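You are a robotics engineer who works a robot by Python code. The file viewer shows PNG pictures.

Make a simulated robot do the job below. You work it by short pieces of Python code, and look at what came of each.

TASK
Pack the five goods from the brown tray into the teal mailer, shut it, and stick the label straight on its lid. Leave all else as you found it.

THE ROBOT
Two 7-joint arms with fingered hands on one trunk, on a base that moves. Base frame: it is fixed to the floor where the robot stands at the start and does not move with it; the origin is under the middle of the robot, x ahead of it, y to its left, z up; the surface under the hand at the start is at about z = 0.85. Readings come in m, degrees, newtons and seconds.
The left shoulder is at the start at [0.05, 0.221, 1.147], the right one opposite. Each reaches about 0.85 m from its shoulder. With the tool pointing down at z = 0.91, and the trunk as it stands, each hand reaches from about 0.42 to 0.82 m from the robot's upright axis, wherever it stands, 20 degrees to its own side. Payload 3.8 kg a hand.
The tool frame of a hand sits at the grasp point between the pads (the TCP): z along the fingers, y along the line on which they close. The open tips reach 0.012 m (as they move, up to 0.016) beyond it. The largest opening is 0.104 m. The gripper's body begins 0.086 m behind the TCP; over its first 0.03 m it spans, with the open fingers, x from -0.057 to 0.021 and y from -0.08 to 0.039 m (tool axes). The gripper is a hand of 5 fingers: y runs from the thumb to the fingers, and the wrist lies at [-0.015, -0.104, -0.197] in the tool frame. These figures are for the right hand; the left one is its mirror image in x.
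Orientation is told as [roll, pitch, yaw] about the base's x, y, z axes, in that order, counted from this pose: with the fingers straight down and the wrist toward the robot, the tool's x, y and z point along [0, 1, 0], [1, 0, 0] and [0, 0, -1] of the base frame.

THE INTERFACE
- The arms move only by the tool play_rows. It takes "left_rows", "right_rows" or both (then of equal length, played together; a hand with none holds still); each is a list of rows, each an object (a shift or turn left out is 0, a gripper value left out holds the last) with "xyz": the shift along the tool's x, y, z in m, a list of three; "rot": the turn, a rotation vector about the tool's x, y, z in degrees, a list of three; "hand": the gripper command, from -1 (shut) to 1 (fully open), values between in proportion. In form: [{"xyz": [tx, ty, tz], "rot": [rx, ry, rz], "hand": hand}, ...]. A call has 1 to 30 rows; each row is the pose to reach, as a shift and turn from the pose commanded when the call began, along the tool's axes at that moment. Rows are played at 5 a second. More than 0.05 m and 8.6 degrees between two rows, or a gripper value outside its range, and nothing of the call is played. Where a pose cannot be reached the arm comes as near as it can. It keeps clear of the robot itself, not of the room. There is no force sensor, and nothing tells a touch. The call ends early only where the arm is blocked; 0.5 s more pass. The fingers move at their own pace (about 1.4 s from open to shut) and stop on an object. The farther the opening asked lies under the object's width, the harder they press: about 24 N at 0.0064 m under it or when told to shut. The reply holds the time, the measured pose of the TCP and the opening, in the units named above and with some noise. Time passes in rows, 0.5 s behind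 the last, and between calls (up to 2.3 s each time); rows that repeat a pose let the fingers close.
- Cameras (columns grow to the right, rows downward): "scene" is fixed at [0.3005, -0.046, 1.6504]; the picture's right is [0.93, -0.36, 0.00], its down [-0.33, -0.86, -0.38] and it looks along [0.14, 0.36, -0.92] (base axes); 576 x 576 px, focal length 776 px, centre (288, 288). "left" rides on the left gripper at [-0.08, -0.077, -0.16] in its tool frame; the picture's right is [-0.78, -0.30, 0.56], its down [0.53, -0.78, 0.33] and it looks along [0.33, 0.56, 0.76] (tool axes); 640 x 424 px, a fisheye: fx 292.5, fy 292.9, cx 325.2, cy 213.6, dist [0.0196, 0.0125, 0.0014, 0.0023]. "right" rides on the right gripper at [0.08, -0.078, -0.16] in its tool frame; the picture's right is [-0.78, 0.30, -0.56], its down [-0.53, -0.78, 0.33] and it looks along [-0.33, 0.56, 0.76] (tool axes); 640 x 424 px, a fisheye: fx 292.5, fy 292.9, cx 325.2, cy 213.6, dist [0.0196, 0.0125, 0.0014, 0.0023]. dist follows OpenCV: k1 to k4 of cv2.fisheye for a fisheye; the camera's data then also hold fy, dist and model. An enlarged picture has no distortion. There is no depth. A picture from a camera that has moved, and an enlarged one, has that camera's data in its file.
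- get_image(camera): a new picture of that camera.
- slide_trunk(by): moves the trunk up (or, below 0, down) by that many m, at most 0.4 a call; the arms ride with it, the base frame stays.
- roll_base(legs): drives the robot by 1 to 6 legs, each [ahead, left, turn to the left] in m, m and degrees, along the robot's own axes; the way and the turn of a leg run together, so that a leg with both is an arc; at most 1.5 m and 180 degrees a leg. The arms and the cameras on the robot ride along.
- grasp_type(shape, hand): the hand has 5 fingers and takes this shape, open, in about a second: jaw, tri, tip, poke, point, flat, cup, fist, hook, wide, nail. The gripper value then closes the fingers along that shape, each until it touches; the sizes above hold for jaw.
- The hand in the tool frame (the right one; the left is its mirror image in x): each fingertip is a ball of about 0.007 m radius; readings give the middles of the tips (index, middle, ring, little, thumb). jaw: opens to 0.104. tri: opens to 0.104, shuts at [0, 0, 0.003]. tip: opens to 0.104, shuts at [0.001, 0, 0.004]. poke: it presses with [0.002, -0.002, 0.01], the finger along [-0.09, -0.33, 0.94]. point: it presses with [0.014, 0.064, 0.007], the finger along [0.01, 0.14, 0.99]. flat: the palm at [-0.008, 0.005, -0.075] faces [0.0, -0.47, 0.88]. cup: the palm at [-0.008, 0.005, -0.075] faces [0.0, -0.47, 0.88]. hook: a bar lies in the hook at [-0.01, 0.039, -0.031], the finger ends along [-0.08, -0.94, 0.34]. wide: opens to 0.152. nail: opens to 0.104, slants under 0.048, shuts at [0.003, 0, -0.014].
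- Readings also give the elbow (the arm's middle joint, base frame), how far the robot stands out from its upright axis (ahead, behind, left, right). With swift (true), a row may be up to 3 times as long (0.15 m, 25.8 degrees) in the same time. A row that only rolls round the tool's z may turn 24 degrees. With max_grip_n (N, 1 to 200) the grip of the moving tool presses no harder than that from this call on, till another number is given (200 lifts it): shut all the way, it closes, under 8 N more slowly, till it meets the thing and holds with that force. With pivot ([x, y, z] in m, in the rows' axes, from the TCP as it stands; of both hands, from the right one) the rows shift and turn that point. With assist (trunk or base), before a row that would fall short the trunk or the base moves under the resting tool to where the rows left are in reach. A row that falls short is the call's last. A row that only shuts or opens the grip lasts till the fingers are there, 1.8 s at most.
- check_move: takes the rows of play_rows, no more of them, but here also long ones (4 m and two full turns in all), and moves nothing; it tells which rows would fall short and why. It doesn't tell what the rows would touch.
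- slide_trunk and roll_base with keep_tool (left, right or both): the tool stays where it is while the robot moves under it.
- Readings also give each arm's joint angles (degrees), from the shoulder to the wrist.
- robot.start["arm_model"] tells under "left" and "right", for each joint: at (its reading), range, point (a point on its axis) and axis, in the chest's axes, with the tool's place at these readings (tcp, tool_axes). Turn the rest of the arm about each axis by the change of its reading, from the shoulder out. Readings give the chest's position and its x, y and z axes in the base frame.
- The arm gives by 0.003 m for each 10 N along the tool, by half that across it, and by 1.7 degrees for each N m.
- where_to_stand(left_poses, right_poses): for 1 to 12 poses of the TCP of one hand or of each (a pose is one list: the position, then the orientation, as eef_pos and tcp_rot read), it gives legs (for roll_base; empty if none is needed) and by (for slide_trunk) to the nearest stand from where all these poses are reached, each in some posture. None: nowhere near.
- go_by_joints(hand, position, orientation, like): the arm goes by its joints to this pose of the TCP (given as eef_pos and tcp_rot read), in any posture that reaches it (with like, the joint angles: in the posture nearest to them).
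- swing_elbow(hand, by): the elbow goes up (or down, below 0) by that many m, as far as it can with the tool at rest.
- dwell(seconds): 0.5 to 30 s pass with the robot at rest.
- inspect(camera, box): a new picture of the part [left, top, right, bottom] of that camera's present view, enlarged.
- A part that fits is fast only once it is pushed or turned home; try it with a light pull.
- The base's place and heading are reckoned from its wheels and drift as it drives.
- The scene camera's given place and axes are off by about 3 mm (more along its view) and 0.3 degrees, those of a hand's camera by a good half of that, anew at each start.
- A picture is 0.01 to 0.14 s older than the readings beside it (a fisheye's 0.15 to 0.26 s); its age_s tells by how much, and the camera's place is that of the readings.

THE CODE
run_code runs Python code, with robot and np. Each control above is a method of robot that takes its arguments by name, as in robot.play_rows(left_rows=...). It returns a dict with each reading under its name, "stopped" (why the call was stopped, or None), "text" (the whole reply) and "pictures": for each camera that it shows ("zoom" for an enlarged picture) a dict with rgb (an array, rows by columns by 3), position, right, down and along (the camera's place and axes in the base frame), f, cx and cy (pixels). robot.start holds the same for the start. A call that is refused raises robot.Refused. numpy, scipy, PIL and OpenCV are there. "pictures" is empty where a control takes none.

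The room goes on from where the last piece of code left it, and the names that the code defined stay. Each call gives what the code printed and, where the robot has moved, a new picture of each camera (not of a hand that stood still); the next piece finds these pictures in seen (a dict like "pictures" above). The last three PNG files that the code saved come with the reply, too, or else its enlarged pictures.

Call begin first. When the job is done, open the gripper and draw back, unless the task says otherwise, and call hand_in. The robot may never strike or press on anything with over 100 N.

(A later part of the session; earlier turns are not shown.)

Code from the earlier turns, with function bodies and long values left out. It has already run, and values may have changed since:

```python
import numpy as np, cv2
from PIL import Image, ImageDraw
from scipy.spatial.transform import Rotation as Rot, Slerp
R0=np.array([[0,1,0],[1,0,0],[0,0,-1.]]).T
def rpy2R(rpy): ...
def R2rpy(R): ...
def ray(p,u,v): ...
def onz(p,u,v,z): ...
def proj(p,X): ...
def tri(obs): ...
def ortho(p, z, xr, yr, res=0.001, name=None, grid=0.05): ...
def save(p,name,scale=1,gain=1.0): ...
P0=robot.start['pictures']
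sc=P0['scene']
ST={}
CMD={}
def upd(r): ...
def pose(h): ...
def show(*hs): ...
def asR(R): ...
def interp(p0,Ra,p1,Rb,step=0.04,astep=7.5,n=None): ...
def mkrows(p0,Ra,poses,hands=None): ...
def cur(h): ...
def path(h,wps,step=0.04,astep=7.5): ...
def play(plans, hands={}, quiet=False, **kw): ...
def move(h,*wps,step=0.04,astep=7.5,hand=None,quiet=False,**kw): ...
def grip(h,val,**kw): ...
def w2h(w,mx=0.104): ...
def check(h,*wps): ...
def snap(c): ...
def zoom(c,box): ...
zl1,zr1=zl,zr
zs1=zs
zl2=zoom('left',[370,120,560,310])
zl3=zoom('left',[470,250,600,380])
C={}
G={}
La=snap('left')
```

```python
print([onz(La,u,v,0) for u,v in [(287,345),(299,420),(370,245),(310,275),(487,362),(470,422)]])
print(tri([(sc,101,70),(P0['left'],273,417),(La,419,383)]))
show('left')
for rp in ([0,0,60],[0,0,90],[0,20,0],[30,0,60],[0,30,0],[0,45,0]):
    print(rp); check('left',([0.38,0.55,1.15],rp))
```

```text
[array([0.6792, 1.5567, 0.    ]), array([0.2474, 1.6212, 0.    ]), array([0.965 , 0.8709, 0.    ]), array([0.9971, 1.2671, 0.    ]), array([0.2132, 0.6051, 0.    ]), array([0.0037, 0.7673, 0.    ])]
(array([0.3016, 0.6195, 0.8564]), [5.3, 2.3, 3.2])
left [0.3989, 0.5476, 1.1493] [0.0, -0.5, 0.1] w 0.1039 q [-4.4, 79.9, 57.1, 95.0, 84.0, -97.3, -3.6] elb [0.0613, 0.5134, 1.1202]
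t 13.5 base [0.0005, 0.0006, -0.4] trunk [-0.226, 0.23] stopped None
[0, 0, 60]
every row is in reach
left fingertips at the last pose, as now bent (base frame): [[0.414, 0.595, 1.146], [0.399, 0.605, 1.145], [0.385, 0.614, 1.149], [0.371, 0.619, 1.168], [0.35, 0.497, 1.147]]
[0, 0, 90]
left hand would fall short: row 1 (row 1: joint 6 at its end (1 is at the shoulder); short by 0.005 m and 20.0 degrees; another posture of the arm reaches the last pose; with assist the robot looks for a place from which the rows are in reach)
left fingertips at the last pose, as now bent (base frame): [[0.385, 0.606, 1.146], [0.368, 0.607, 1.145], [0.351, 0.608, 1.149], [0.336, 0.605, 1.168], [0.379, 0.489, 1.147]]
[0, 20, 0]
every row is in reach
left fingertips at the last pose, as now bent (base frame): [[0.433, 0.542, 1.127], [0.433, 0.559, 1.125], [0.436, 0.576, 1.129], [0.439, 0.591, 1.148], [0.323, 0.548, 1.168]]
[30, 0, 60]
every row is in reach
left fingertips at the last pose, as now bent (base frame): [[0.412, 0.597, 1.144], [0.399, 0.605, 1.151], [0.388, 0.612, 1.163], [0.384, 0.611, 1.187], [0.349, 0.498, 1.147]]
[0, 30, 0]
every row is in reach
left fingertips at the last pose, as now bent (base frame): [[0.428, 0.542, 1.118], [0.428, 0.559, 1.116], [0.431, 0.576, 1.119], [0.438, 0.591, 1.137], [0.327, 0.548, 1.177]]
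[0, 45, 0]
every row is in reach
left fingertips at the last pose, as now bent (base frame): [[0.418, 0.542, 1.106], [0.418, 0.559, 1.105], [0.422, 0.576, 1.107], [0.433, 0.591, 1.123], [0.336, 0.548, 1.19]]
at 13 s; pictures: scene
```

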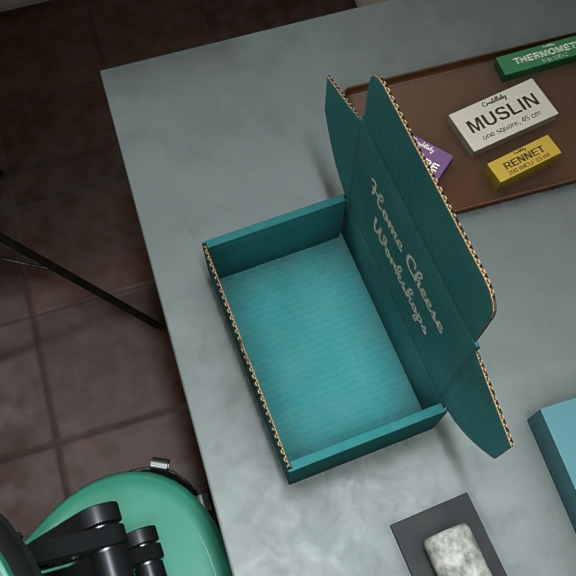

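```python
def plane(p,a,b):
    n=np.cross(ray(p,*a),ray(p,*b)); n/=np.linalg.norm(n); return n,n@np.array(p['position'])
n1,d1=plane(sc,(160,326),(0,235)); n2,d2=plane(La,(487,362),(470,422))
for z in (0,.1,.2,.3,.4,.5):
    print(np.linalg.solve(np.array([n1,n2,[0,0,1]]),[d1,d2,z]))
move('left',([0.42,0.50,1.12],[0,45,0]))
Lb=snap('left'); save(Lb,'a.png',gain=1.6,scale=1.5); show('left')
```

```text
[0.3117 0.5288 0.    ]
[0.2453 0.576  0.1   ]
[0.1789 0.6232 0.2   ]
[0.1125 0.6704 0.3   ]
[0.0462 0.7176 0.4   ]
[-0.0202  0.7648  0.5   ]
  left at [0.4177 0.4984 1.1192] [ 0.1 45.  -0.2] err [-2.3 -1.6 -0.8] mm 0.3 deg w 0.1039
left [0.4177, 0.4984, 1.1192] [0.1, 45.0, -0.2] w 0.1039 q [-31.4, 118.8, 45.8, 65.2, 108.4, -109.3, -3.6] elb [0.1661, 0.4656, 1.2592]
t 15.3 base [0.0005, 0.0006, -0.4] trunk [-0.226, 0.23] stopped None
at 15 s; pictures: scene, left, a.png
```

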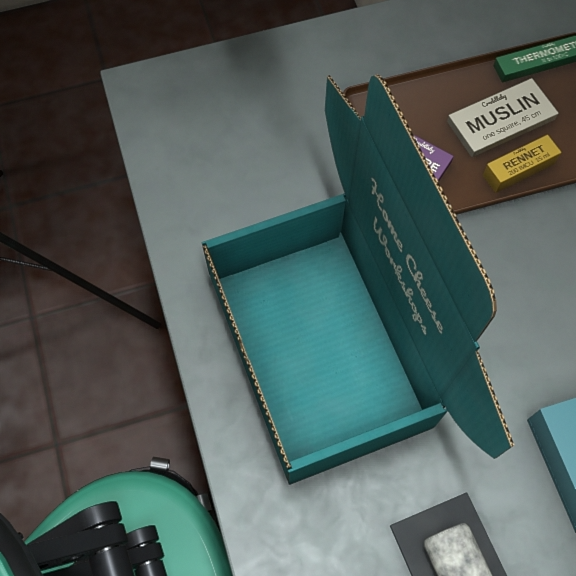

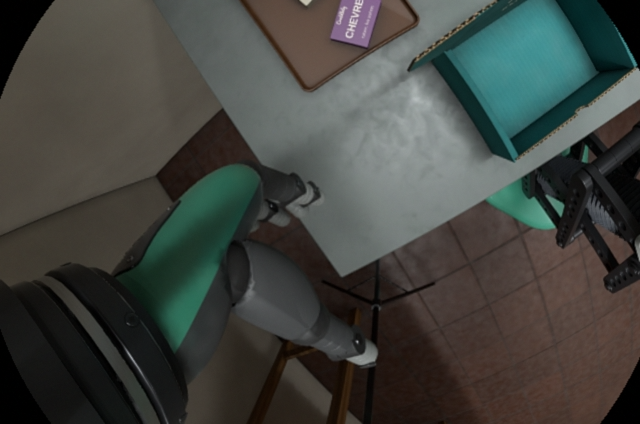

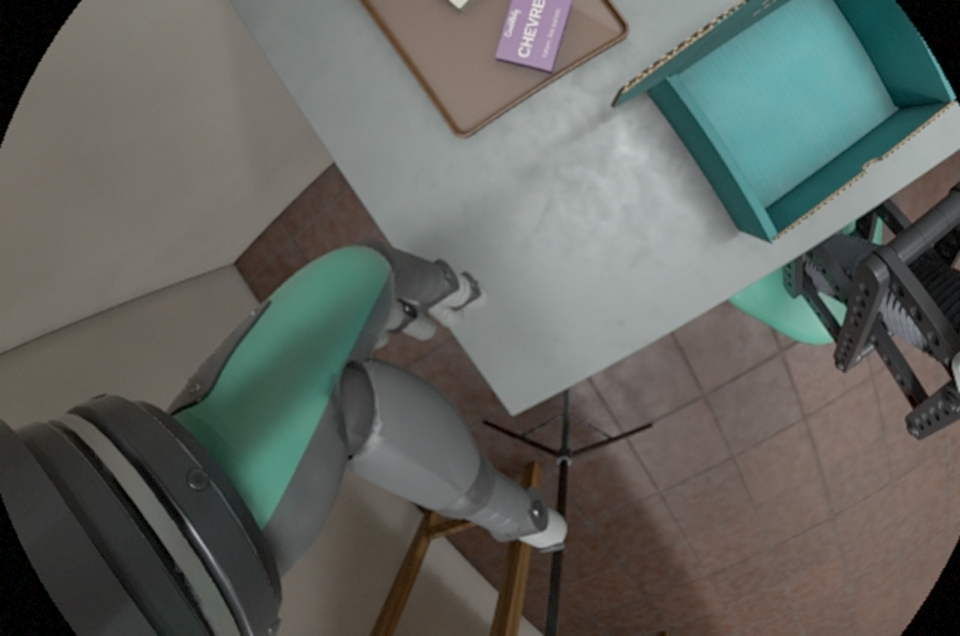

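```python
print('feet',onz(Lb,323,281,0),onz(Lb,434,283,0),'wood',onz(Lb,356,309,0))
print('hub',[onz(Lb,376,305,z) for z in (.15,.2,.25,.3)])
n3,d3=plane(Lb,(376,305),(378,262))
for z in (0,.1,.2,.3): print(np.linalg.solve(np.array([n1,n3,[0,0,1]]),[d1,d3,z]))
print('pole',[onz(Lb,367,422,z) for z in (.6,.8,.9,1.0)])
h3=r'''
from scipy.optimize import least_squares
AM=robot.start['arm_model']
def chest():
    return np.array(ST['chest position'],float), np.array(ST['chest axes'],float).T
def fk_chest(h,q):
    m=AM[h]; R=np.eye(3); t=np.zeros(3); pts=[]
    for i in range(7):
        a=np.array(m['axis'][i]); a=a/np.linalg.norm(a); p=np.array(m['point'][i])
        pts.append(R@p+t)
        Ri=Rot.from_rotvec(a*np.radians(q[i]-m['at'][i])).as_matrix()
        t=R@(p-Ri@p)+t; R=R@Ri
    T=np.array(m['tool_axes']).T
    return R@np.array(m['tcp'])+t, R@T, np.array(pts)
def fk(h,q,ch=None):
    c,Rc=ch or chest(); p,R,pts=fk_chest(h,q)
    return Rc@p+c,Rc@R,pts@Rc.T+c
def ik(h,p,R,q0=None,ch=None,w=1e-4,margin=2):
    R=asR(R); rg=np.array(AM[h]['range']); lo,hi=rg[:,0]+margin,rg[:,1]-margin
    q0=np.clip(np.array(ST[h+'_joint angles'] if q0 is None else q0,float),lo+.01,hi-.01)
    def f(q):
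        pp,RR,_=fk(h,q,ch)
        return np.r_[pp-p,0.2*Rot.from_matrix(RR.T@R).as_rotvec(),w*np.radians(q-q0)]
    s=least_squares(f,q0,bounds=(lo,hi),x_scale=30,max_nfev=60)
    return s.x,np.linalg.norm(s.fun[:6])
'''
open('helpers3.py','w').write(h3); exec(h3)
for h in('left','right'):
    p,R,pts=fk(h,ST[h+'_joint angles']); print(p,R2rpy(R),pose(h)[0]); print(pts)
for name,P in dict(the=[0.80,0.435,0.87,0,0,-90],the2=[0.80,0.435,0.87,0,0,90],cal=[0.855,0.342,0.87,0,0,-14],mus=[.737,.373,.87,0,0,-84],che=[.612,.355,.87,0,0,36]).items():
    print(name,robot.where_to_stand(left_poses=[P])['text'])
```

```text
feet [-0.0084  1.12    0.    ] [-0.3327  0.6463  0.    ] wood [-0.2471  1.0766  0.    ]
hub [array([-0.1934,  0.9056,  0.15  ]), array([-0.1639,  0.8841,  0.2   ]), array([-0.1344,  0.8626,  0.25  ]), array([-0.1049,  0.8412,  0.3   ])]
[0.284  0.5634 0.    ]
[0.2177 0.6104 0.1   ]
[0.1514 0.6575 0.2   ]
[0.0851 0.7046 0.3   ]
pole [array([-0.4294,  1.0719,  0.6   ]), array([-0.1653,  0.8813,  0.8   ]), array([-0.0333,  0.786 ,  0.9   ]), array([0.0987, 0.6907, 1.    ])]
[0.4182 0.4988 1.1196] [ 0.168  45.0085 -0.1676] [0.4177 0.4984 1.1192]
[[0.0492 0.1528 1.1491]
 [0.0493 0.2218 1.1491]
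 [0.076  0.2986 1.1818]
 [0.1662 0.4675 1.2592]
 [0.2656 0.501  1.2892]
 [0.484  0.5131 1.333 ]
 [0.4763 0.5132 1.2784]]
[ 0.5189 -0.4186  1.1507] [-0.0528 -0.0617  0.087 ] [ 0.5196 -0.4198  1.1505]
[[ 0.0492 -0.1514  1.1491]
 [ 0.0492 -0.2204  1.1491]
 [ 0.0689 -0.3057  1.1533]
 [ 0.1394 -0.4982  1.1785]
 [ 0.233  -0.4968  1.2344]
 [ 0.4143 -0.4336  1.3479]
 [ 0.4475 -0.4337  1.304 ]]
the legs: [[0.15, 0.3, 0.0], [0.0, 0.0, -15.0]]
by: 0.0
the2 legs: [[0.15, 0.075, 0.0], [0.0, 0.0, -15.0]]
by: 0.0
cal legs: [[0.15, 0.15, 0.0], [0.0, 0.0, -15.0]]
by: 0.0
mus legs: [[0.15, 0.225, 0.0], [0.0, 0.0, -15.0]]
by: 0.0
che legs: []
by: 0.0
at 15 s; pictures: scene
```

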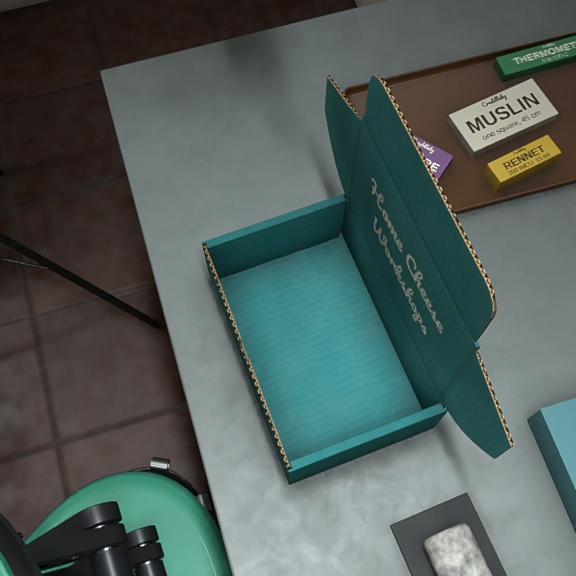

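```python
for rp in ([-30,45,0],[-20,45,-30],[0,45,-40],[0,45,-70]):
    R=rpy2R(rp); print(rp, R@np.array([.33,.56,.76])); check('left',([0.38,0.52,1.12],rp))
zb=zoom('left',[470,100,640,320]); save(zb,'a.png',gain=1.8)
zb2=zoom('scene',[0,440,240,576]); save(zb2,'b.png',gain=1.8)
```

```text
[-30, 45, 0] [-0.1861 -0.0942 -0.9781]
every row is in reach
left fingertips at the last pose, as now bent (base frame): [[0.421, 0.512, 1.079], [0.415, 0.526, 1.071], [0.412, 0.543, 1.067], [0.416, 0.565, 1.075], [0.336, 0.517, 1.16]]
[-20, 45, -30] [-0.1384  0.1379 -0.9808]
every row is in reach
left fingertips at the last pose, as now bent (base frame): [[0.411, 0.492, 1.078], [0.415, 0.508, 1.072], [0.423, 0.523, 1.07], [0.44, 0.538, 1.081], [0.342, 0.539, 1.16]]
[0, 45, -40] [ 0.1038  0.3437 -0.9334]
every row is in reach
left fingertips at the last pose, as now bent (base frame): [[0.405, 0.489, 1.076], [0.416, 0.502, 1.075], [0.43, 0.513, 1.077], [0.448, 0.517, 1.092], [0.346, 0.546, 1.16]]
[0, 45, -70] [ 0.2617  0.2458 -0.9334]
every row is in reach
left fingertips at the last pose, as now bent (base frame): [[0.387, 0.48, 1.076], [0.403, 0.486, 1.075], [0.42, 0.488, 1.077], [0.438, 0.483, 1.092], [0.365, 0.559, 1.16]]
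at 15 s; pictures: scene, a.png, b.png
```

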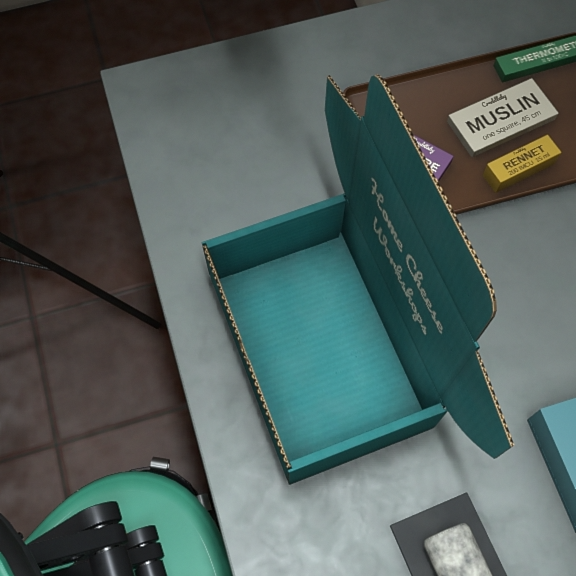

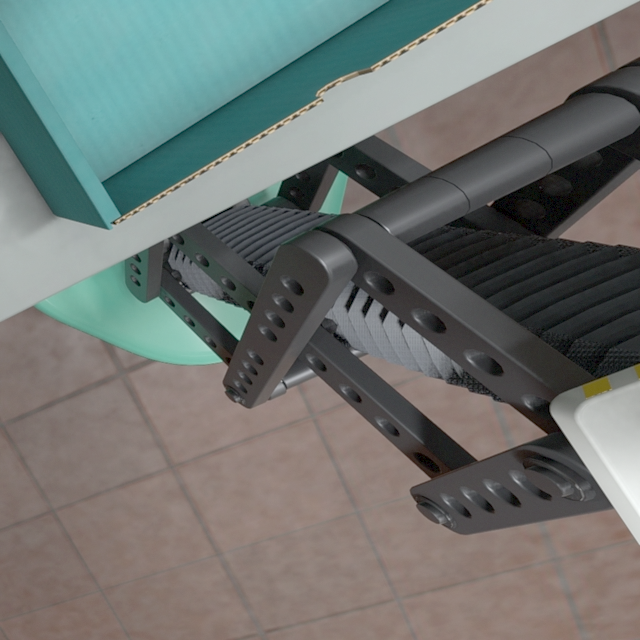

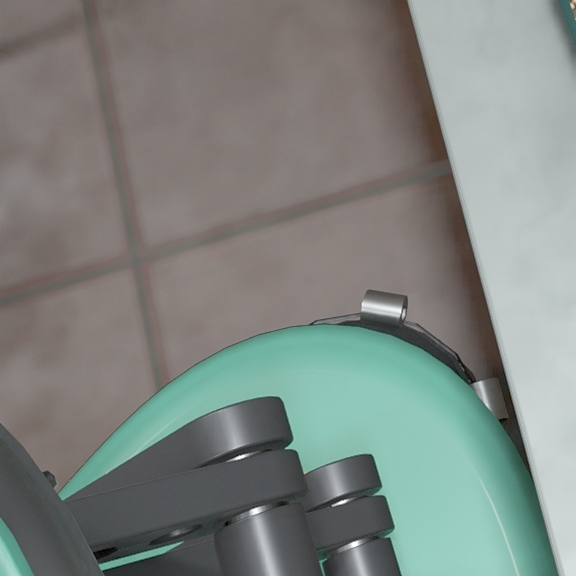

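```python
print(tri([(zb,345,228),(zb2,262,452)]))
print(tri([(zb,168,245),(zb2,352,500)]))
print('table edge',onz(sc,110,105,.85),onz(sc,230,572,.85))
move('left',([0.40,0.50,1.12],[0,0,0]))
for sh in ('tri','tip','nail','jaw'):
    r=upd(robot.grasp_type(shape=sh,hand='left'))
    print(sh,'open',ST['left_fingertips'],ST['left_width'])
    for g in (0.3,-0.2,-0.5,-1):
        r=upd(robot.play_rows(left_rows=[{'hand':g}])); print('   ',g,ST['left_fingertips'],ST['left_width'])
        if g==-0.5: globals()['pic_'+sh]=r['pictures']['left']
save(np.vstack([np.hstack([pic_tri['rgb'],pic_tip['rgb']]),np.hstack([pic_nail['rgb'],pic_jaw['rgb']])]),'c.png',gain=1.4)
grip('left',1)
```

```text
(array([0.1539, 0.1046, 0.7533]), [8.9, 16.8])
(array([0.1308, 0.1162, 0.5102]), [14.4, 32.7])
table edge [0.3033 0.5734 0.85  ] [0.2605 0.0067 0.85  ]
  left at [0.3989 0.5002 1.12  ] [ 0.2 -0.4 -0.1] err [-1.1  0.2  0. ] mm 0.5 deg w 0.1039
tri open [[-0.0076, 0.0584, 0.0031], [0.0091, 0.0586, 0.004], [0.0255, -0.0067, -0.0525], [0.0372, -0.009, -0.0567], [-0.0001, -0.0593, 0.0019]] 0.1022
    0.3 [[-0.0089, 0.0396, 0.0035], [0.0087, 0.0416, 0.004], [0.0247, -0.007, -0.0548], [0.0358, -0.0079, -0.0619], [0.0005, -0.042, 0.0028]] 0.067
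    -0.2 [[-0.0091, 0.027, 0.0038], [0.0089, 0.0274, 0.0034], [0.0247, -0.007, -0.0548], [0.036, -0.0084, -0.0618], [-0.0009, -0.0275, 0.0034]] 0.0409
    -0.5 [[-0.009, 0.02, 0.0031], [0.0083, 0.0197, 0.0034], [0.0247, -0.007, -0.0548], [0.035, -0.0083, -0.0622], [0.0008, -0.0187, 0.0018]] 0.0274
Traceback (most recent call last):
  File "code16", line 11, in <module>
    if g==-0.5: globals()['pic_'+sh]=r['pictures']['left']
                                     ~~~~~~~~~~~~~^^^^^^^^
KeyError: 'left'
at 22 s; pictures: scene, left
```

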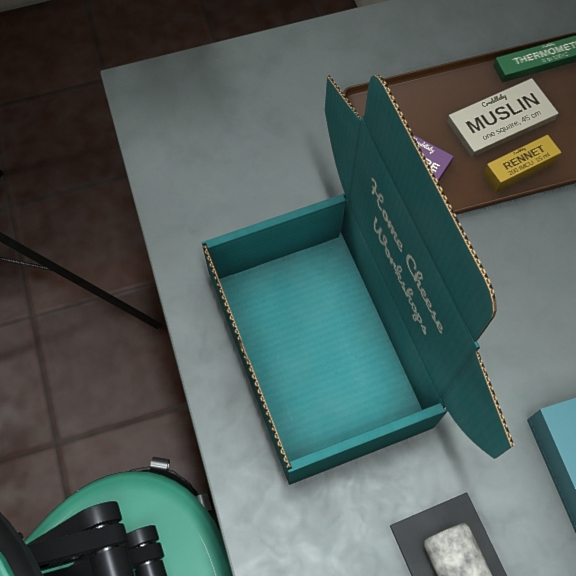

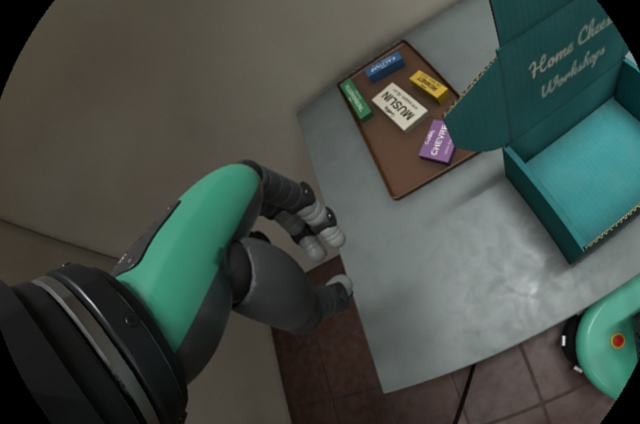

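```python
for sh in ('tip','nail','jaw'):
    r=upd(robot.grasp_type(shape=sh,hand='left'))
    print(sh,'open',ST['left_fingertips'],ST['left_width'])
    for g in (-0.3,-1):
        r=upd(robot.play_rows(left_rows=[{'hand':g}])); print('   ',g,ST['left_fingertips'],ST['left_width'])
upd(robot.grasp_type(shape='tri',hand='left'))
CH={}
for by in (0.1,-0.1,-0.08,0.08):
    r=upd(robot.slide_trunk(by=by)); print(by,ST['chest position'],ST['chest axes'],ST['trunk travel left (down, up)'],ST['left_eef_pos'],r['stopped'])
    CH[round(ST['chest position'][2],2)]=chest()
CMD.clear(); show()
```

```text
tip open [[-0.0005, 0.0552, 0.0031], [0.0085, -0.0043, -0.0439], [0.0247, -0.007, -0.0548], [0.035, -0.0083, -0.0622], [-0.0005, -0.059, 0.0017]] 0.0948
    -0.3 [[0.0002, 0.024, 0.0046], [0.0086, -0.0043, -0.0472], [0.0242, -0.008, -0.0559], [0.035, -0.0083, -0.0622], [0.0001, -0.0252, 0.0028]] 0.0349
    -1 [[-0.002, 0.0034, 0.005], [0.0089, -0.0046, -0.048], [0.0242, -0.0071, -0.0564], [0.0362, -0.008, -0.0632], [-0.0008, -0.0067, 0.0036]] 0.0
nail open [[-0.0008, 0.0529, 0.0036], [0.0089, -0.0038, -0.047], [0.0251, -0.0078, -0.0562], [0.0362, -0.008, -0.0632], [0.0001, -0.0531, 0.0033]] 0.093
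    -0.3 [[-0.0023, 0.0249, -0.0144], [0.0083, -0.0041, -0.047], [0.0253, -0.0075, -0.0544], [0.0357, -0.0081, -0.0616], [-0.0029, -0.0255, -0.0148]] 0.0364
    -1 [[-0.0043, 0.0043, -0.0131], [0.0092, -0.0036, -0.0484], [0.0253, -0.0075, -0.0544], [0.0357, -0.0081, -0.0616], [-0.0016, -0.0072, -0.0146]] 0.0002
jaw open [[-0.005, 0.0545, 0.0048], [0.0105, 0.0555, 0.0041], [0.0282, 0.0538, 0.0017], [0.0432, 0.0462, -0.0144], [0.0004, -0.0548, 0.0026]] 0.0957
    -0.3 [[-0.0061, 0.0243, 0.0036], [0.0106, 0.0249, 0.0038], [0.0273, 0.0253, 0.0006], [0.0417, 0.0285, -0.0122], [-0.0003, -0.0253, 0.0036]] 0.0335
    -1 [[-0.006, 0.0039, 0.0041], [0.0109, 0.0028, 0.0034], [0.0283, 0.0044, 0.0005], [0.0414, 0.0061, -0.0119], [0.0, -0.0044, 0.0007]] 0.0002
0.1 [-0.016, 0.0006, 1.2562] [[0.9989, 0.0, -0.0462], [0.0, 1.0, 0.0], [0.0462, 0.0, 0.9989]] [-0.326, 0.13] [0.3993, 0.4985, 1.2181] None
-0.1 [0.0091, -0.0002, 1.1558] [[0.9906, 0.0, -0.1364], [0.0, 1.0, -0.0001], [0.1364, 0.0001, 0.9906]] [-0.226, 0.23] [0.3978, 0.4981, 1.1197] None
-0.08 [0.0409, 0.0001, 1.0673] [[0.9685, 0.0, -0.2489], [0.0, 1.0, 0.0], [0.2489, 0.0, 0.9685]] [-0.146, 0.31] [0.3996, 0.4968, 1.0411] None
0.08 [0.0131, 0.0004, 1.1513] [[0.9896, 0.0, -0.144], [0.0, 1.0, 0.0], [0.144, 0.0, 0.9896]] [-0.226, 0.23] [0.4017, 0.4986, 1.1177] None
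left [0.4017, 0.4986, 1.1177] [0.2, 0.0, -0.2] w 0.1025 q [28.9, 62.1, 34.9, 107.1, 67.5, -112.1, -0.1] elb [0.1177, 0.4871, 1.0369]
right [0.5205, -0.4192, 1.1479] [-0.1, 0.3, 0.0] w 0.1037 q [81.2, 69.7, -33.5, 93.6, -106.1, 95.3, -165.5] elb [0.1667, -0.4899, 1.1379]
t 43.8 base [0.0006, 0.0006, -0.4] trunk [-0.226, 0.23] stopped None
at 44 s; pictures: scene, left
```

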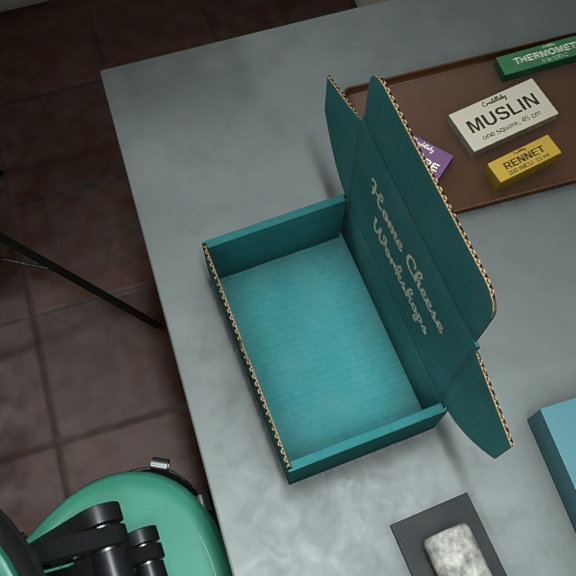

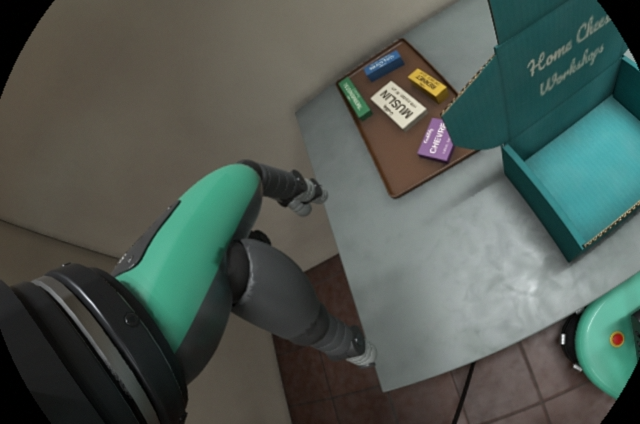

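```python
h4=r'''
def hand_spheres(h,w=0.05):
    S=[]
    def cap(a,b,r,n=4):
        for t in np.linspace(0,1,n): S.append((*(np.array(a)*(1-t)+np.array(b)*t),r))
    cap([0.085,-0.086,-0.171],[0.085,-0.086,-0.171],0.03,1)
    cap([0.075,-0.09,-0.175],[0.01,-0.085,-0.18],0.015,3)
    cap([-0.015,-0.06,-0.153],[-0.015,-0.135,-0.228],0.046,4)
    cap([-0.005,-0.025,-0.115],[-0.003,0.015,-0.085],0.027,3)
    cap([-0.032,-0.025,-0.115],[-0.032,0.015,-0.085],0.027,3)
    cap([-0.025,-0.002,-0.06],[-0.04,0.02,-0.05],0.018,2)
    for x in (0.009,-0.009):
        cap([x,0.03,-0.07],[x,0.035+w*0.3,-0.035],0.011,3)
        cap([x,0.035+w*0.3,-0.035],[x,w/2+0.007,0.003],0.008,3)
    cap([0,-0.03,-0.095],[0,-0.03-w*0.25,-0.045],0.018,3)
    cap([0,-0.03-w*0.25,-0.045],[0,-w/2-0.007,0.003],0.009,3)
    S=np.array(S)
    if h=='left': S[:,0]*=-1
    return S
OBS={'lid':([.497,.07,.85],[.512,.30,1.175]),'wingL':([.497,.30,.94],[.508,.375,1.09]),'wingR':([.497,-.005,.94],[.508,.07,1.09]),
 'wF':([.340,.064,.85],[.345,.305,.942]),'wL':([.34,.295,.85],[.5,.306,.942]),'wR':([.34,.063,.85],[.5,.074,.942]),
 'table':([.27,-.7,.8],[.95,.62,.85]),'wall':([.935,-1,0],[1.2,2,2])}
def clear(h,p,R,w=0.05,q=None,ch=None,obs=None,skip=()):
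    R=asR(R); S=hand_spheres(h,w); X=S[:,:3]@R.T+p; rad=S[:,3]
    if q is not None:
        pts=fk(h,q,ch)[2]; A=[]
        for a,b,r in ((pts[1],pts[3],0.055),(pts[3],pts[5],0.045)):
            for t in np.linspace(0,1,8): A.append((*(a*(1-t)+b*t),r))
        A=np.array(A); X=np.vstack([X,A[:,:3]]); rad=np.r_[rad,A[:,3]]
    out={}
    for k,(lo,hi) in (obs or OBS).items():
        if k in skip: continue
        d=np.linalg.norm(np.maximum(np.maximum(np.array(lo)-X,X-np.array(hi)),0),axis=1)-rad
        out[k]=(round(float(d.min()),3),int(d.argmin()))
    return sorted(out.items(),key=lambda a:a[1][0])
def Rz(a): return Rot.from_euler('z',a,degrees=True).as_matrix()
def Rx(a): return Rot.from_euler('x',a,degrees=True).as_matrix()
def Ry(a): return Rot.from_euler('y',a,degrees=True).as_matrix()
def ori(yaw,ty=0,tx=0):
    # yaw about the vertical, then tilt about tool y (closing axis) and tool x
    return Rz(yaw)@R0@Ry(ty)@Rx(tx)
def chest_at(bx,by,hd,k=1.15):
    c,Rc=CH[k]; return Rz(hd)@c+[bx,by,0],Rz(hd)@Rc
'''
open('helpers4.py','w').write(h4); exec(h4)
print(CH.keys())
print(ori(-90,20)[:,2], ori(0,0,-20)[:,2])
T={'cal':([.855,.342,.87],ori(-14,0,-15),.045),'the':([.81,.435,.868],ori(-92,20),.04),'mus':([.737,.373,.866],ori(-84,10),.07),'ren':([.725,.304,.87],ori(-83,10),.045),
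'che54':([.612,.355,.866],ori(-54,-20),.09),'che144':([.612,.355,.866],ori(-144,0),.07),
'box1':([.42,.13,.87],ori(-90),.07),'box2':([.42,.25,.87],ori(-90),.045),'box3':([.40,.19,.87],ori(0),.045),'box4':([.44,.19,.87],ori(-45),.045)}
for b in ((0.05,0.2,-15),(0.07,0.2,0),(0.05,0.1,-15)):
    print(b)
    for k,(p,R,w) in T.items():
        ch=chest_at(*b); q,e=ik('left',np.array(p),R,q0=[20,70,35,70,70,-70,0],ch=ch)
        print('  ',k,np.round(q),round(e,4),'elb',fk('left',q,ch)[2][3].round(2),clear('left',np.array(p),R,w,q,ch,skip=('table',))[:2])
```

```text
dict_keys([1.26, 1.16, 1.07, 1.15])
[ 0.342   0.     -0.9397] [ 0.342   0.     -0.9397]
(0.05, 0.2, -15)
   cal [ 54.  26. -16.  61.  30. -51.   1.] 0.0 elb [0.39 0.46 0.98] [('wingL', (0.018, 45)), ('wall', (0.03, 24))]
   the [  83.   31.  -29.   11.   77.  -79. -114.] 0.0013 elb [0.44 0.47 1.1 ] [('wingL', (0.053, 41)), ('wall', (0.087, 15))]
   mus [ 54.  36. -13.  63.  69. -86. -75.] 0.0 elb [0.39 0.51 1.  ] [('wingL', (0.076, 45)), ('wL', (0.144, 39))]
   ren [ 53.  32. -18.  71.  67. -83. -64.] 0.0 elb [0.39 0.49 0.99] [('wingL', (0.036, 45)), ('lid', (0.087, 0))]
   che54 [ 29.  46.  -5.  91.  82. -85. -24.] 0.0 elb [0.31 0.57 0.96] [('wingL', (0.022, 0)), ('lid', (0.087, 0))]
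   che144 [  64.   43.  -45.   66.   94. -113. -109.] 0.0 elb [0.4  0.52 1.04] [('lid', (0.046, 18)), ('wingL', (0.055, 18))]
   box1 [ 34.  34. -38. 127.  60. -83. -16.] 0.0 elb [0.32 0.51 0.93] [('wR', (-0.011, 18)), ('lid', (0.016, 4))]
   box2 [ 12.  54. -13. 135.  76. -77. -29.] 0.0 elb [0.26 0.61 0.97] [('wL', (-0.014, 30)), ('wingL', (0.016, 4))]
   box3 [  66.   40.  -82.  142.   28. -113.  102.] 0.0063 elb [0.4  0.51 1.02] [('wF', (-0.004, 30)), ('lid', (0.037, 18))]
   box4 [ 25.  45. -35. 141.  34. -83.  30.] 0.0 elb [0.29 0.57 0.94] [('lid', (-0.003, 15)), ('wF', (0.048, 30))]
(0.07, 0.2, 0)
   cal [ 73.  15. -49.  42.  45. -40.   6.] 0.0 elb [0.39 0.47 1.04] [('wingL', (0.022, 45)), ('wall', (0.03, 24))]
   the [  85.   14.  -35.   11.   78.  -73. -113.] 0.0219 elb [0.41 0.47 1.1 ] [('wingL', (0.071, 44)), ('wall', (0.087, 15))]
   mus [ 68.  18. -28.  47.  67. -83. -79.] 0.0 elb [0.38 0.5  1.03] [('wingL', (0.068, 45)), ('lid', (0.143, 45))]
   ren [ 65.  13. -28.  56.  62. -82. -70.] 0.0 elb [0.38 0.47 1.01] [('wingL', (0.025, 45)), ('lid', (0.087, 0))]
   che54 [ 47.  29. -22.  82.  74. -88. -26.] 0.0 elb [0.31 0.55 0.96] [('wingL', (0.022, 0)), ('lid', (0.087, 0))]
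   che144 [  78.   21.  -60.   49.   94. -111. -115.] 0.0 elb [0.39 0.5  1.06] [('wingL', (0.042, 45)), ('lid', (0.046, 18))]
   box1 [ 47.  23. -54. 118.  62. -81. -18.] 0.0 elb [0.31 0.51 0.94] [('wR', (-0.011, 18)), ('lid', (0.016, 4))]
   box2 [ 30.  36. -32. 127.  70. -88. -32.] 0.0 elb [0.24 0.58 0.93] [('wL', (-0.014, 30)), ('wingL', (0.016, 4))]
   box3 [  58.   25.  -79.  136.   19. -113.   87.] 0.0 elb [0.34 0.52 0.97] [('wF', (-0.004, 30)), ('lid', (0.037, 18))]
   box4 [ 38.  31. -51. 133.  33. -85.  24.] 0.0 elb [0.27 0.55 0.93] [('lid', (-0.003, 15)), ('wF', (0.048, 30))]
(0.05, 0.1, -15)
   cal [ 53.  34. -10.  58.  41. -51. -12.] 0.0 elb [0.38 0.4  0.99] [('wingL', (-0.016, 45)), ('wall', (0.03, 24))]
   the [  82.   39.  -29.   11.   79.  -80. -121.] 0.0214 elb [0.43 0.41 1.11] [('wingL', (0.012, 43)), ('lid', (0.073, 41))]
   mus [ 55.  42. -10.  53.  73. -90. -86.] 0.0 elb [0.38 0.44 1.02] [('wingL', (0.033, 44)), ('wL', (0.093, 40))]
   ren [ 50.  40. -11.  67.  71. -87. -74.] 0.0 elb [0.37 0.43 0.99] [('wingL', (-0.0, 45)), ('wL', (0.074, 40))]
   che54 [ 25.  51.   4.  83.  87. -90. -36.] 0.0 elb [0.29 0.5  0.98] [('wingL', (0.022, 0)), ('lid', (0.087, 0))]
   che144 [  68.   54.  -53.   62.  100. -113. -121.] 0.0 elb [0.38 0.47 1.06] [('wingL', (0.023, 45)), ('lid', (0.046, 18))]
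   box1 [ 17.  50. -18. 135.  73. -79. -26.] 0.0 elb [0.27 0.5  0.96] [('wR', (-0.011, 18)), ('lid', (0.016, 4))]
   box2 [-16.  54.  21. 135.  88. -82. -47.] 0.0 elb [0.18 0.54 0.98] [('wL', (-0.014, 30)), ('wingL', (0.016, 4))]
   box3 [  44.   51.  -57.  142.   29. -113.   82.] 0.057 elb [0.34 0.47 0.99] [('wF', (-0.004, 30)), ('lid', (0.037, 18))]
   box4 [ -1.  20.   5. 142.  38. -97.  -9.] 0.0192 elb [0.17 0.4  0.87] [('lid', (-0.003, 15)), ('wF', (0.014, 46))]
at 44 s; pictures: none, as the robot has not moved
```

```python
for R in (ori(90,0,-45),ori(100,0,-50),ori(80,0,-60)):
    print(R@np.array([-.33,.56,.76])); check('right',([0.45,-0.25,1.18],R))
```

```text
[ 0.33    0.9334 -0.1414]
right hand would fall short: row 1 (row 1: joint 7 at its end (1 is at the shoulder); short by 0.158 m and 85.0 degrees; another posture of the arm reaches the last pose; with assist the robot looks for a place from which the rows are in reach)
right fingertips at the last pose, as now bent (base frame): [[0.442, -0.208, 1.221], [0.459, -0.206, 1.221], [0.476, -0.209, 1.224], [0.491, -0.224, 1.236], [0.449, -0.291, 1.139]]
[ 0.1614  0.9851 -0.0595]
right hand would fall short: row 1 (row 1: joint 7 at its end (1 is at the shoulder); short by 0.163 m and 95.0 degrees; another posture of the arm reaches the last pose; with assist the robot looks for a place from which the rows are in reach)
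right fingertips at the last pose, as now bent (base frame): [[0.436, -0.213, 1.224], [0.452, -0.209, 1.224], [0.469, -0.209, 1.227], [0.487, -0.222, 1.238], [0.455, -0.287, 1.135]]
[0.4879 0.8666 0.105 ]
right hand would fall short: row 1 (row 1: joint 7 at its end (1 is at the shoulder); short by 0.153 m and 80.0 degrees; another posture of the arm reaches the last pose; with assist the robot looks for a place from which the rows are in reach)
right fingertips at the last pose, as now bent (base frame): [[0.448, -0.219, 1.231], [0.465, -0.22, 1.231], [0.481, -0.227, 1.233], [0.493, -0.247, 1.241], [0.444, -0.278, 1.13]]
at 44 s; pictures: scene
```

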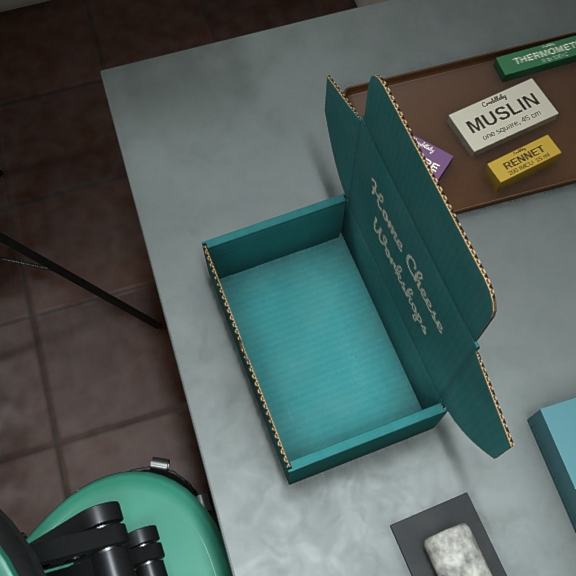

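```python
R=ori(90,0,-45); p=np.array([0.45,-0.25,1.18])
q,e=ik('right',p,R,q0=[40,40,-20,90,70,-60,-60]); print(q,e,fk('right',q)[2][3])
r=upd(robot.go_by_joints(hand='right',position=list(p),orientation=list(R2rpy(R)),like=list(q))); CMD.pop('right',None); print(r['text'][:300]); show('right')
Rc=snap('right'); save(Rc,'a.png',gain=1.5,scale=1.5)
```

```text
[  55.8029   36.9445    8.2605   87.622   121.7704 -104.171   -40.39  ] 3.601405961542301e-06 [ 0.2424 -0.3998  1.0116]
clock: 49.0
left_eef_pos: [0.3997, 0.4993, 1.1191]
left_tcp_rot: [0.2, -0.1, -0.2]
left_width: 0.1025
left_shape: tri
left_fingertips: [[-0.0093, 0.0583, 0.0031], [0.0093, 0.0584, 0.0045], [0.0254, -0.007, -0.0554], [0.0361, -0.0082, -0.0624], [0.0, -0.0603, 0.0014]]
left_joint angles: [28.8, 61.7, 
right [0.4504, -0.2498, 1.1809] [0.1, -45.0, 90.2] w 0.1037 q [-33.8, 107.9, 46.8, 87.1, 4.3, 80.7, 95.4] elb [0.1383, -0.4932, 1.2161]
t 49.0 base [0.0005, 0.0006, -0.4] trunk [-0.226, 0.23] stopped None
at 49 s; pictures: scene, right, a.png
```

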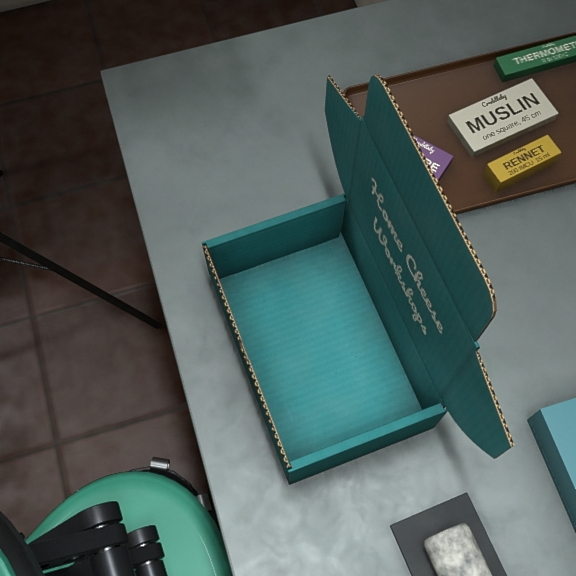

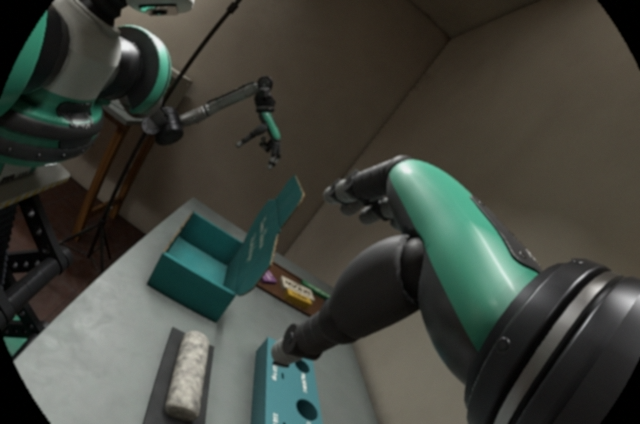

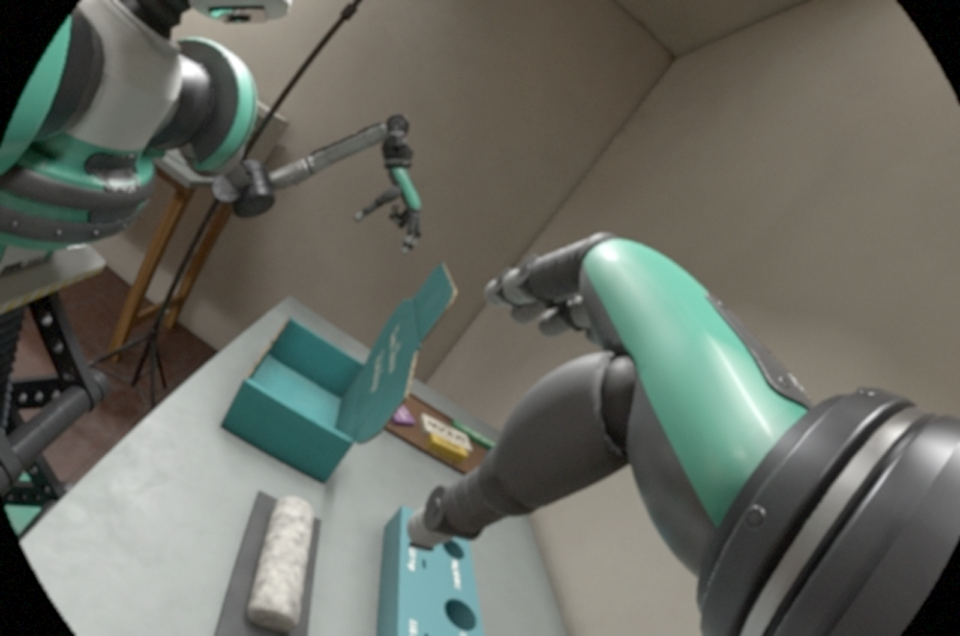

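```python
n4,d4=plane(Rc,(105,215),(235,5)); n5,d5=plane(Lb,(376,305),(367,422))
print([np.linalg.solve(np.array([n4,n5,[0,0,1]]),[d4,d5,z]) for z in (.4,1.1)])
print('link',tri([(zb,345,228),(zb2,262,452),(Rc,62,252)]))
move('right',([0.45,-0.30,1.15],ori(45)))
show('right')
r=upd(robot.roll_base(legs=[[0.0,0.2,0]],keep_tool='left')); CMD.clear(); print(r['text'][:200]); show()
```

```text
[array([-0.0427,  0.796 ,  0.4   ]), array([-0.0386,  0.7885,  1.1   ])]
link (array([0.1448, 0.1021, 0.753 ]), [17.3, 15.4, 7.3])
  right at [ 0.4517 -0.3005  1.149 ] [-0.1 -0.1 44.5] err [ 1.7 -0.5 -1. ] mm 0.5 deg w 0.1037
right [0.4517, -0.3005, 1.149] [-0.1, -0.1, 44.5] w 0.1037 q [-4.8, 106.0, 37.2, 105.8, -56.2, 71.9, 161.7] elb [0.0958, -0.4962, 1.2374]
t 51.2 base [0.0005, 0.0006, -0.4] trunk [-0.226, 0.23] stopped None
clock: 55.9
left_eef_pos: [0.4011, 0.4942, 1.119]
left_tcp_rot: [0.1, 0.0, -0.4]
left_width: 0.1025
left_shape: tri
left_fingertips: [[-0.0093, 0.0583, 0.0031], [0.0093, 0.0584, 0.0045], [0.0254, -0.0
left [0.4011, 0.4942, 1.119] [0.1, 0.0, -0.4] w 0.1025 q [49.5, 63.5, 2.0, 131.4, 73.4, -112.1, 38.4] elb [0.1622, 0.681, 1.0699]
right [0.4489, -0.1046, 1.1495] [-0.2, -0.4, 44.3] w 0.1037 q [-4.9, 105.9, 37.2, 105.8, -56.2, 71.9, 161.5] elb [0.0918, -0.3006, 1.2389]
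t 55.9 base [0.0018, 0.197, -0.5] trunk [-0.225, 0.231] stopped None
at 56 s; pictures: scene, right, left
```

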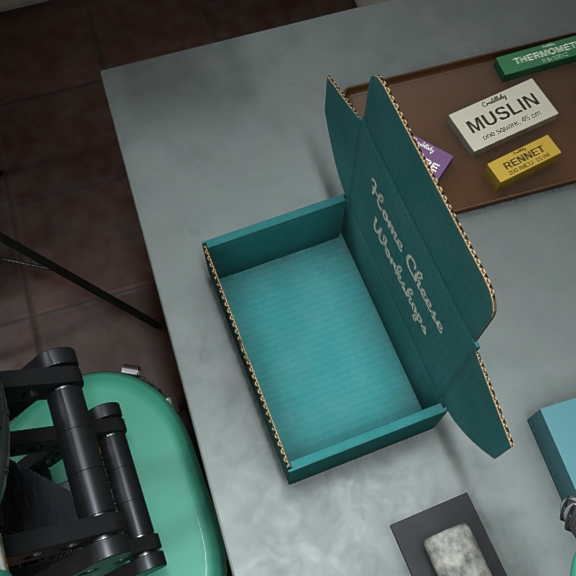

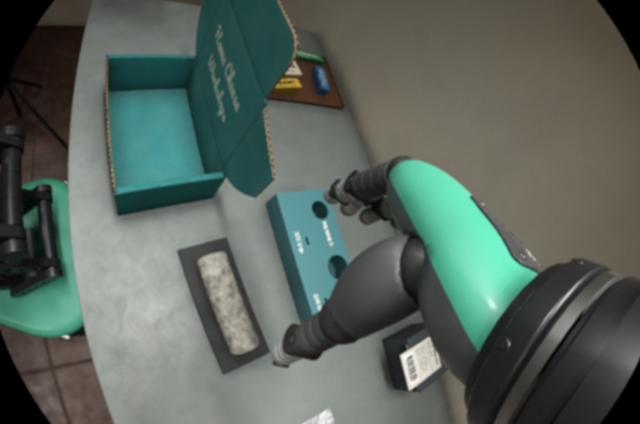

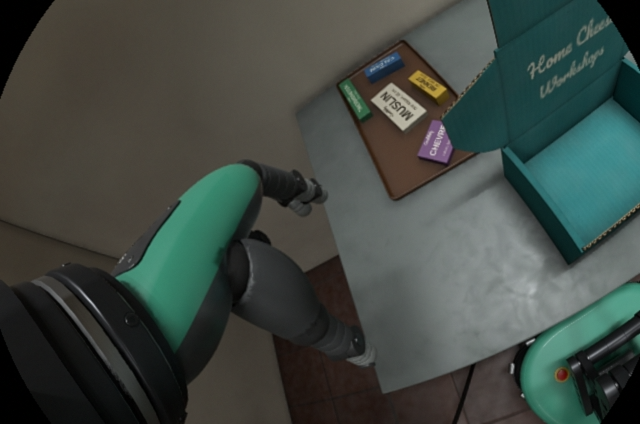

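```python
r=upd(robot.roll_base(legs=[[0.05,0,0],[0,0,-14.5]],keep_tool='left')); CMD.clear(); print(r['stopped']); show()
```

```text
None
left [0.3997, 0.4931, 1.1207] [0.2, -0.1, -0.4] w 0.1025 q [-7.2, 66.7, 71.6, 143.9, 89.1, -115.4, 40.3] elb [0.1854, 0.6827, 1.0567]
right [0.4293, -0.1885, 1.1489] [-0.1, -0.4, 32.9] w 0.1037 q [-4.8, 105.9, 37.2, 105.8, -56.2, 71.9, 161.5] elb [0.0424, -0.3093, 1.2386]
t 59.4 base [0.047, 0.1945, -11.6] trunk [-0.225, 0.231] stopped None
at 59 s; pictures: scene, right
```

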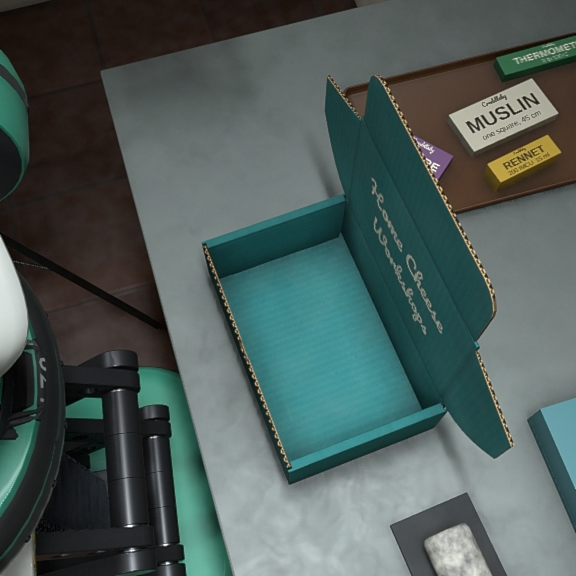

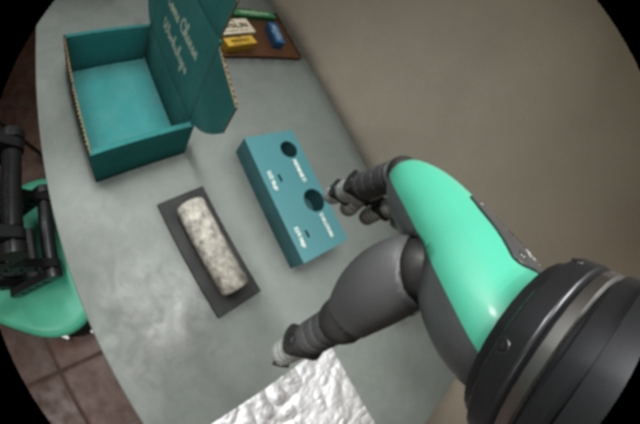

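```python
def sim(h,wps,w=0.05,skip=(),obs=None,verbose=True):
    q=np.array(ST[h+'_joint angles']); worst=[]; 
    for p,R in path(h,wps,0.03,10):
        q,e=ik(h,p,R,q0=q,w=2e-3); c=clear(h,p,R,w,q,skip=skip,obs=obs)
        worst.append((c[0][1][0],c[0][0],c[0][1][1],p.round(3),round(e,4)))
    m=min(worst,key=lambda a:a[0]); em=max(a[4] for a in worst)
    if verbose: print('sim',h,'min',m,'maxerr',em,'qend',np.round(q),'elb',fk(h,q)[2][3].round(3))
    return m[0]
def now(h,w=None,skip=()):
    p,R=pose(h); print('clear',h,clear(h,p,R,ST[h+'_width'] if w is None else w,ST[h+'_joint angles'],skip=skip)[:3],'q',ST[h+'_joint angles'],'elb',ST[h+'_elbow'])
wps=[([0.55,0.52,1.10],ori(-40)),([0.66,0.47,1.03],ori(-84,10))]
sim('left',wps,0.1); check('left',*wps)
move('left',*wps); now('left')
```

```text
sim left min (0.098, 'wingL', 21, array([0.475, 0.507, 1.11 ]), np.float64(0.0)) maxerr 0.0 qend [-41. 113.  48.  78. 138. -69. -77.] elb [0.307 0.637 1.219]
every row is in reach
left fingertips at the last pose, as now bent (base frame): [[0.658, 0.411, 1.024], [0.676, 0.413, 1.027], [0.674, 0.479, 1.088], [0.684, 0.481, 1.096], [0.654, 0.531, 1.027]]
  left at [0.6599 0.4711 1.0286] [  9.9   0.2 -84.2] err [-0.1  1.1 -1.4] mm 0.3 deg w 0.1025
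clear left [('wingL', (0.136, 17)), ('lid', (0.163, 18)), ('table', (0.166, 21))] q [-37.5, 113.8, 43.5, 77.4, 139.9, -68.8, -78.4] elb [0.3065, 0.6318, 1.224]
at 62 s; pictures: scene, left
```

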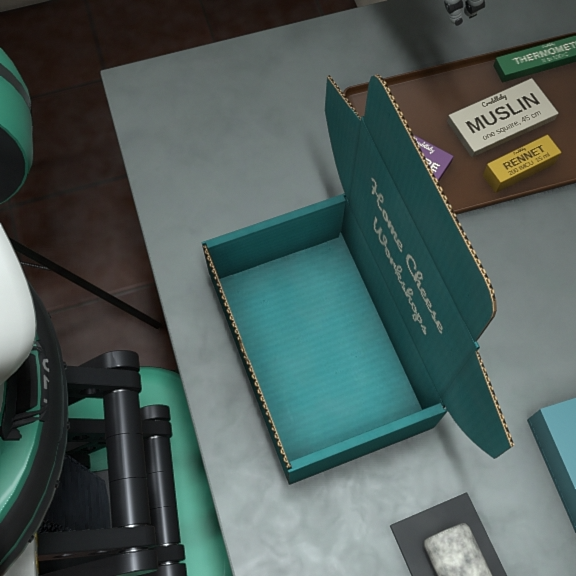

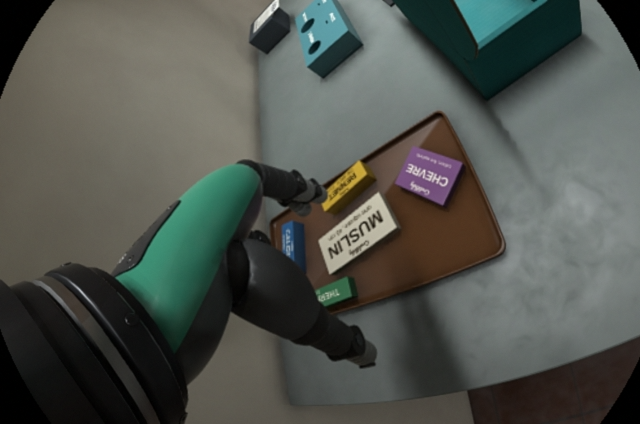

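```python
def overlay(p,polys=(),pts=(),name='a.png',gain=1.3):
    im=(255*np.clip((p['rgb']/255.)**(1/gain),0,1)).astype(np.uint8).copy()
    for P in polys:
        P=np.array(P); Q=np.vstack([np.linspace(P[i],P[(i+1)%len(P)],12) for i in range(len(P))])
        cv2.polylines(im,[(proj(p,Q)*8).astype(np.int32)],True,(255,60,60),1,cv2.LINE_AA,3)
    for X in pts:
        u,v=proj(p,X); cv2.circle(im,(int(u*8),int(v*8)),24,(255,255,0),1,cv2.LINE_AA,3)
    if name: Image.fromarray(im).save(name)
    return im
def tips(h):
    p,R=pose(h); return np.array(ST[h+'_fingertips'])@R.T+p
def zoom_at(c,pts,margin=15,p=None):
    p=p or snap(c); uv=proj(p,np.array(pts).reshape(-1,3)); lo=uv.min(0)-margin; hi=uv.max(0)+margin
    H,W=p['rgb'].shape[:2]
    return zoom(c,[max(0,lo[0]),max(0,lo[1]),min(W,hi[0]),min(H,hi[1])])
z=zoom('left',[290,140,480,330]); overlay(z,[G[k] for k in G],tips('left')); save(z,'b.png',gain=1.3); zl4=z
```

```text
at 62 s; pictures: a.png, b.png
```

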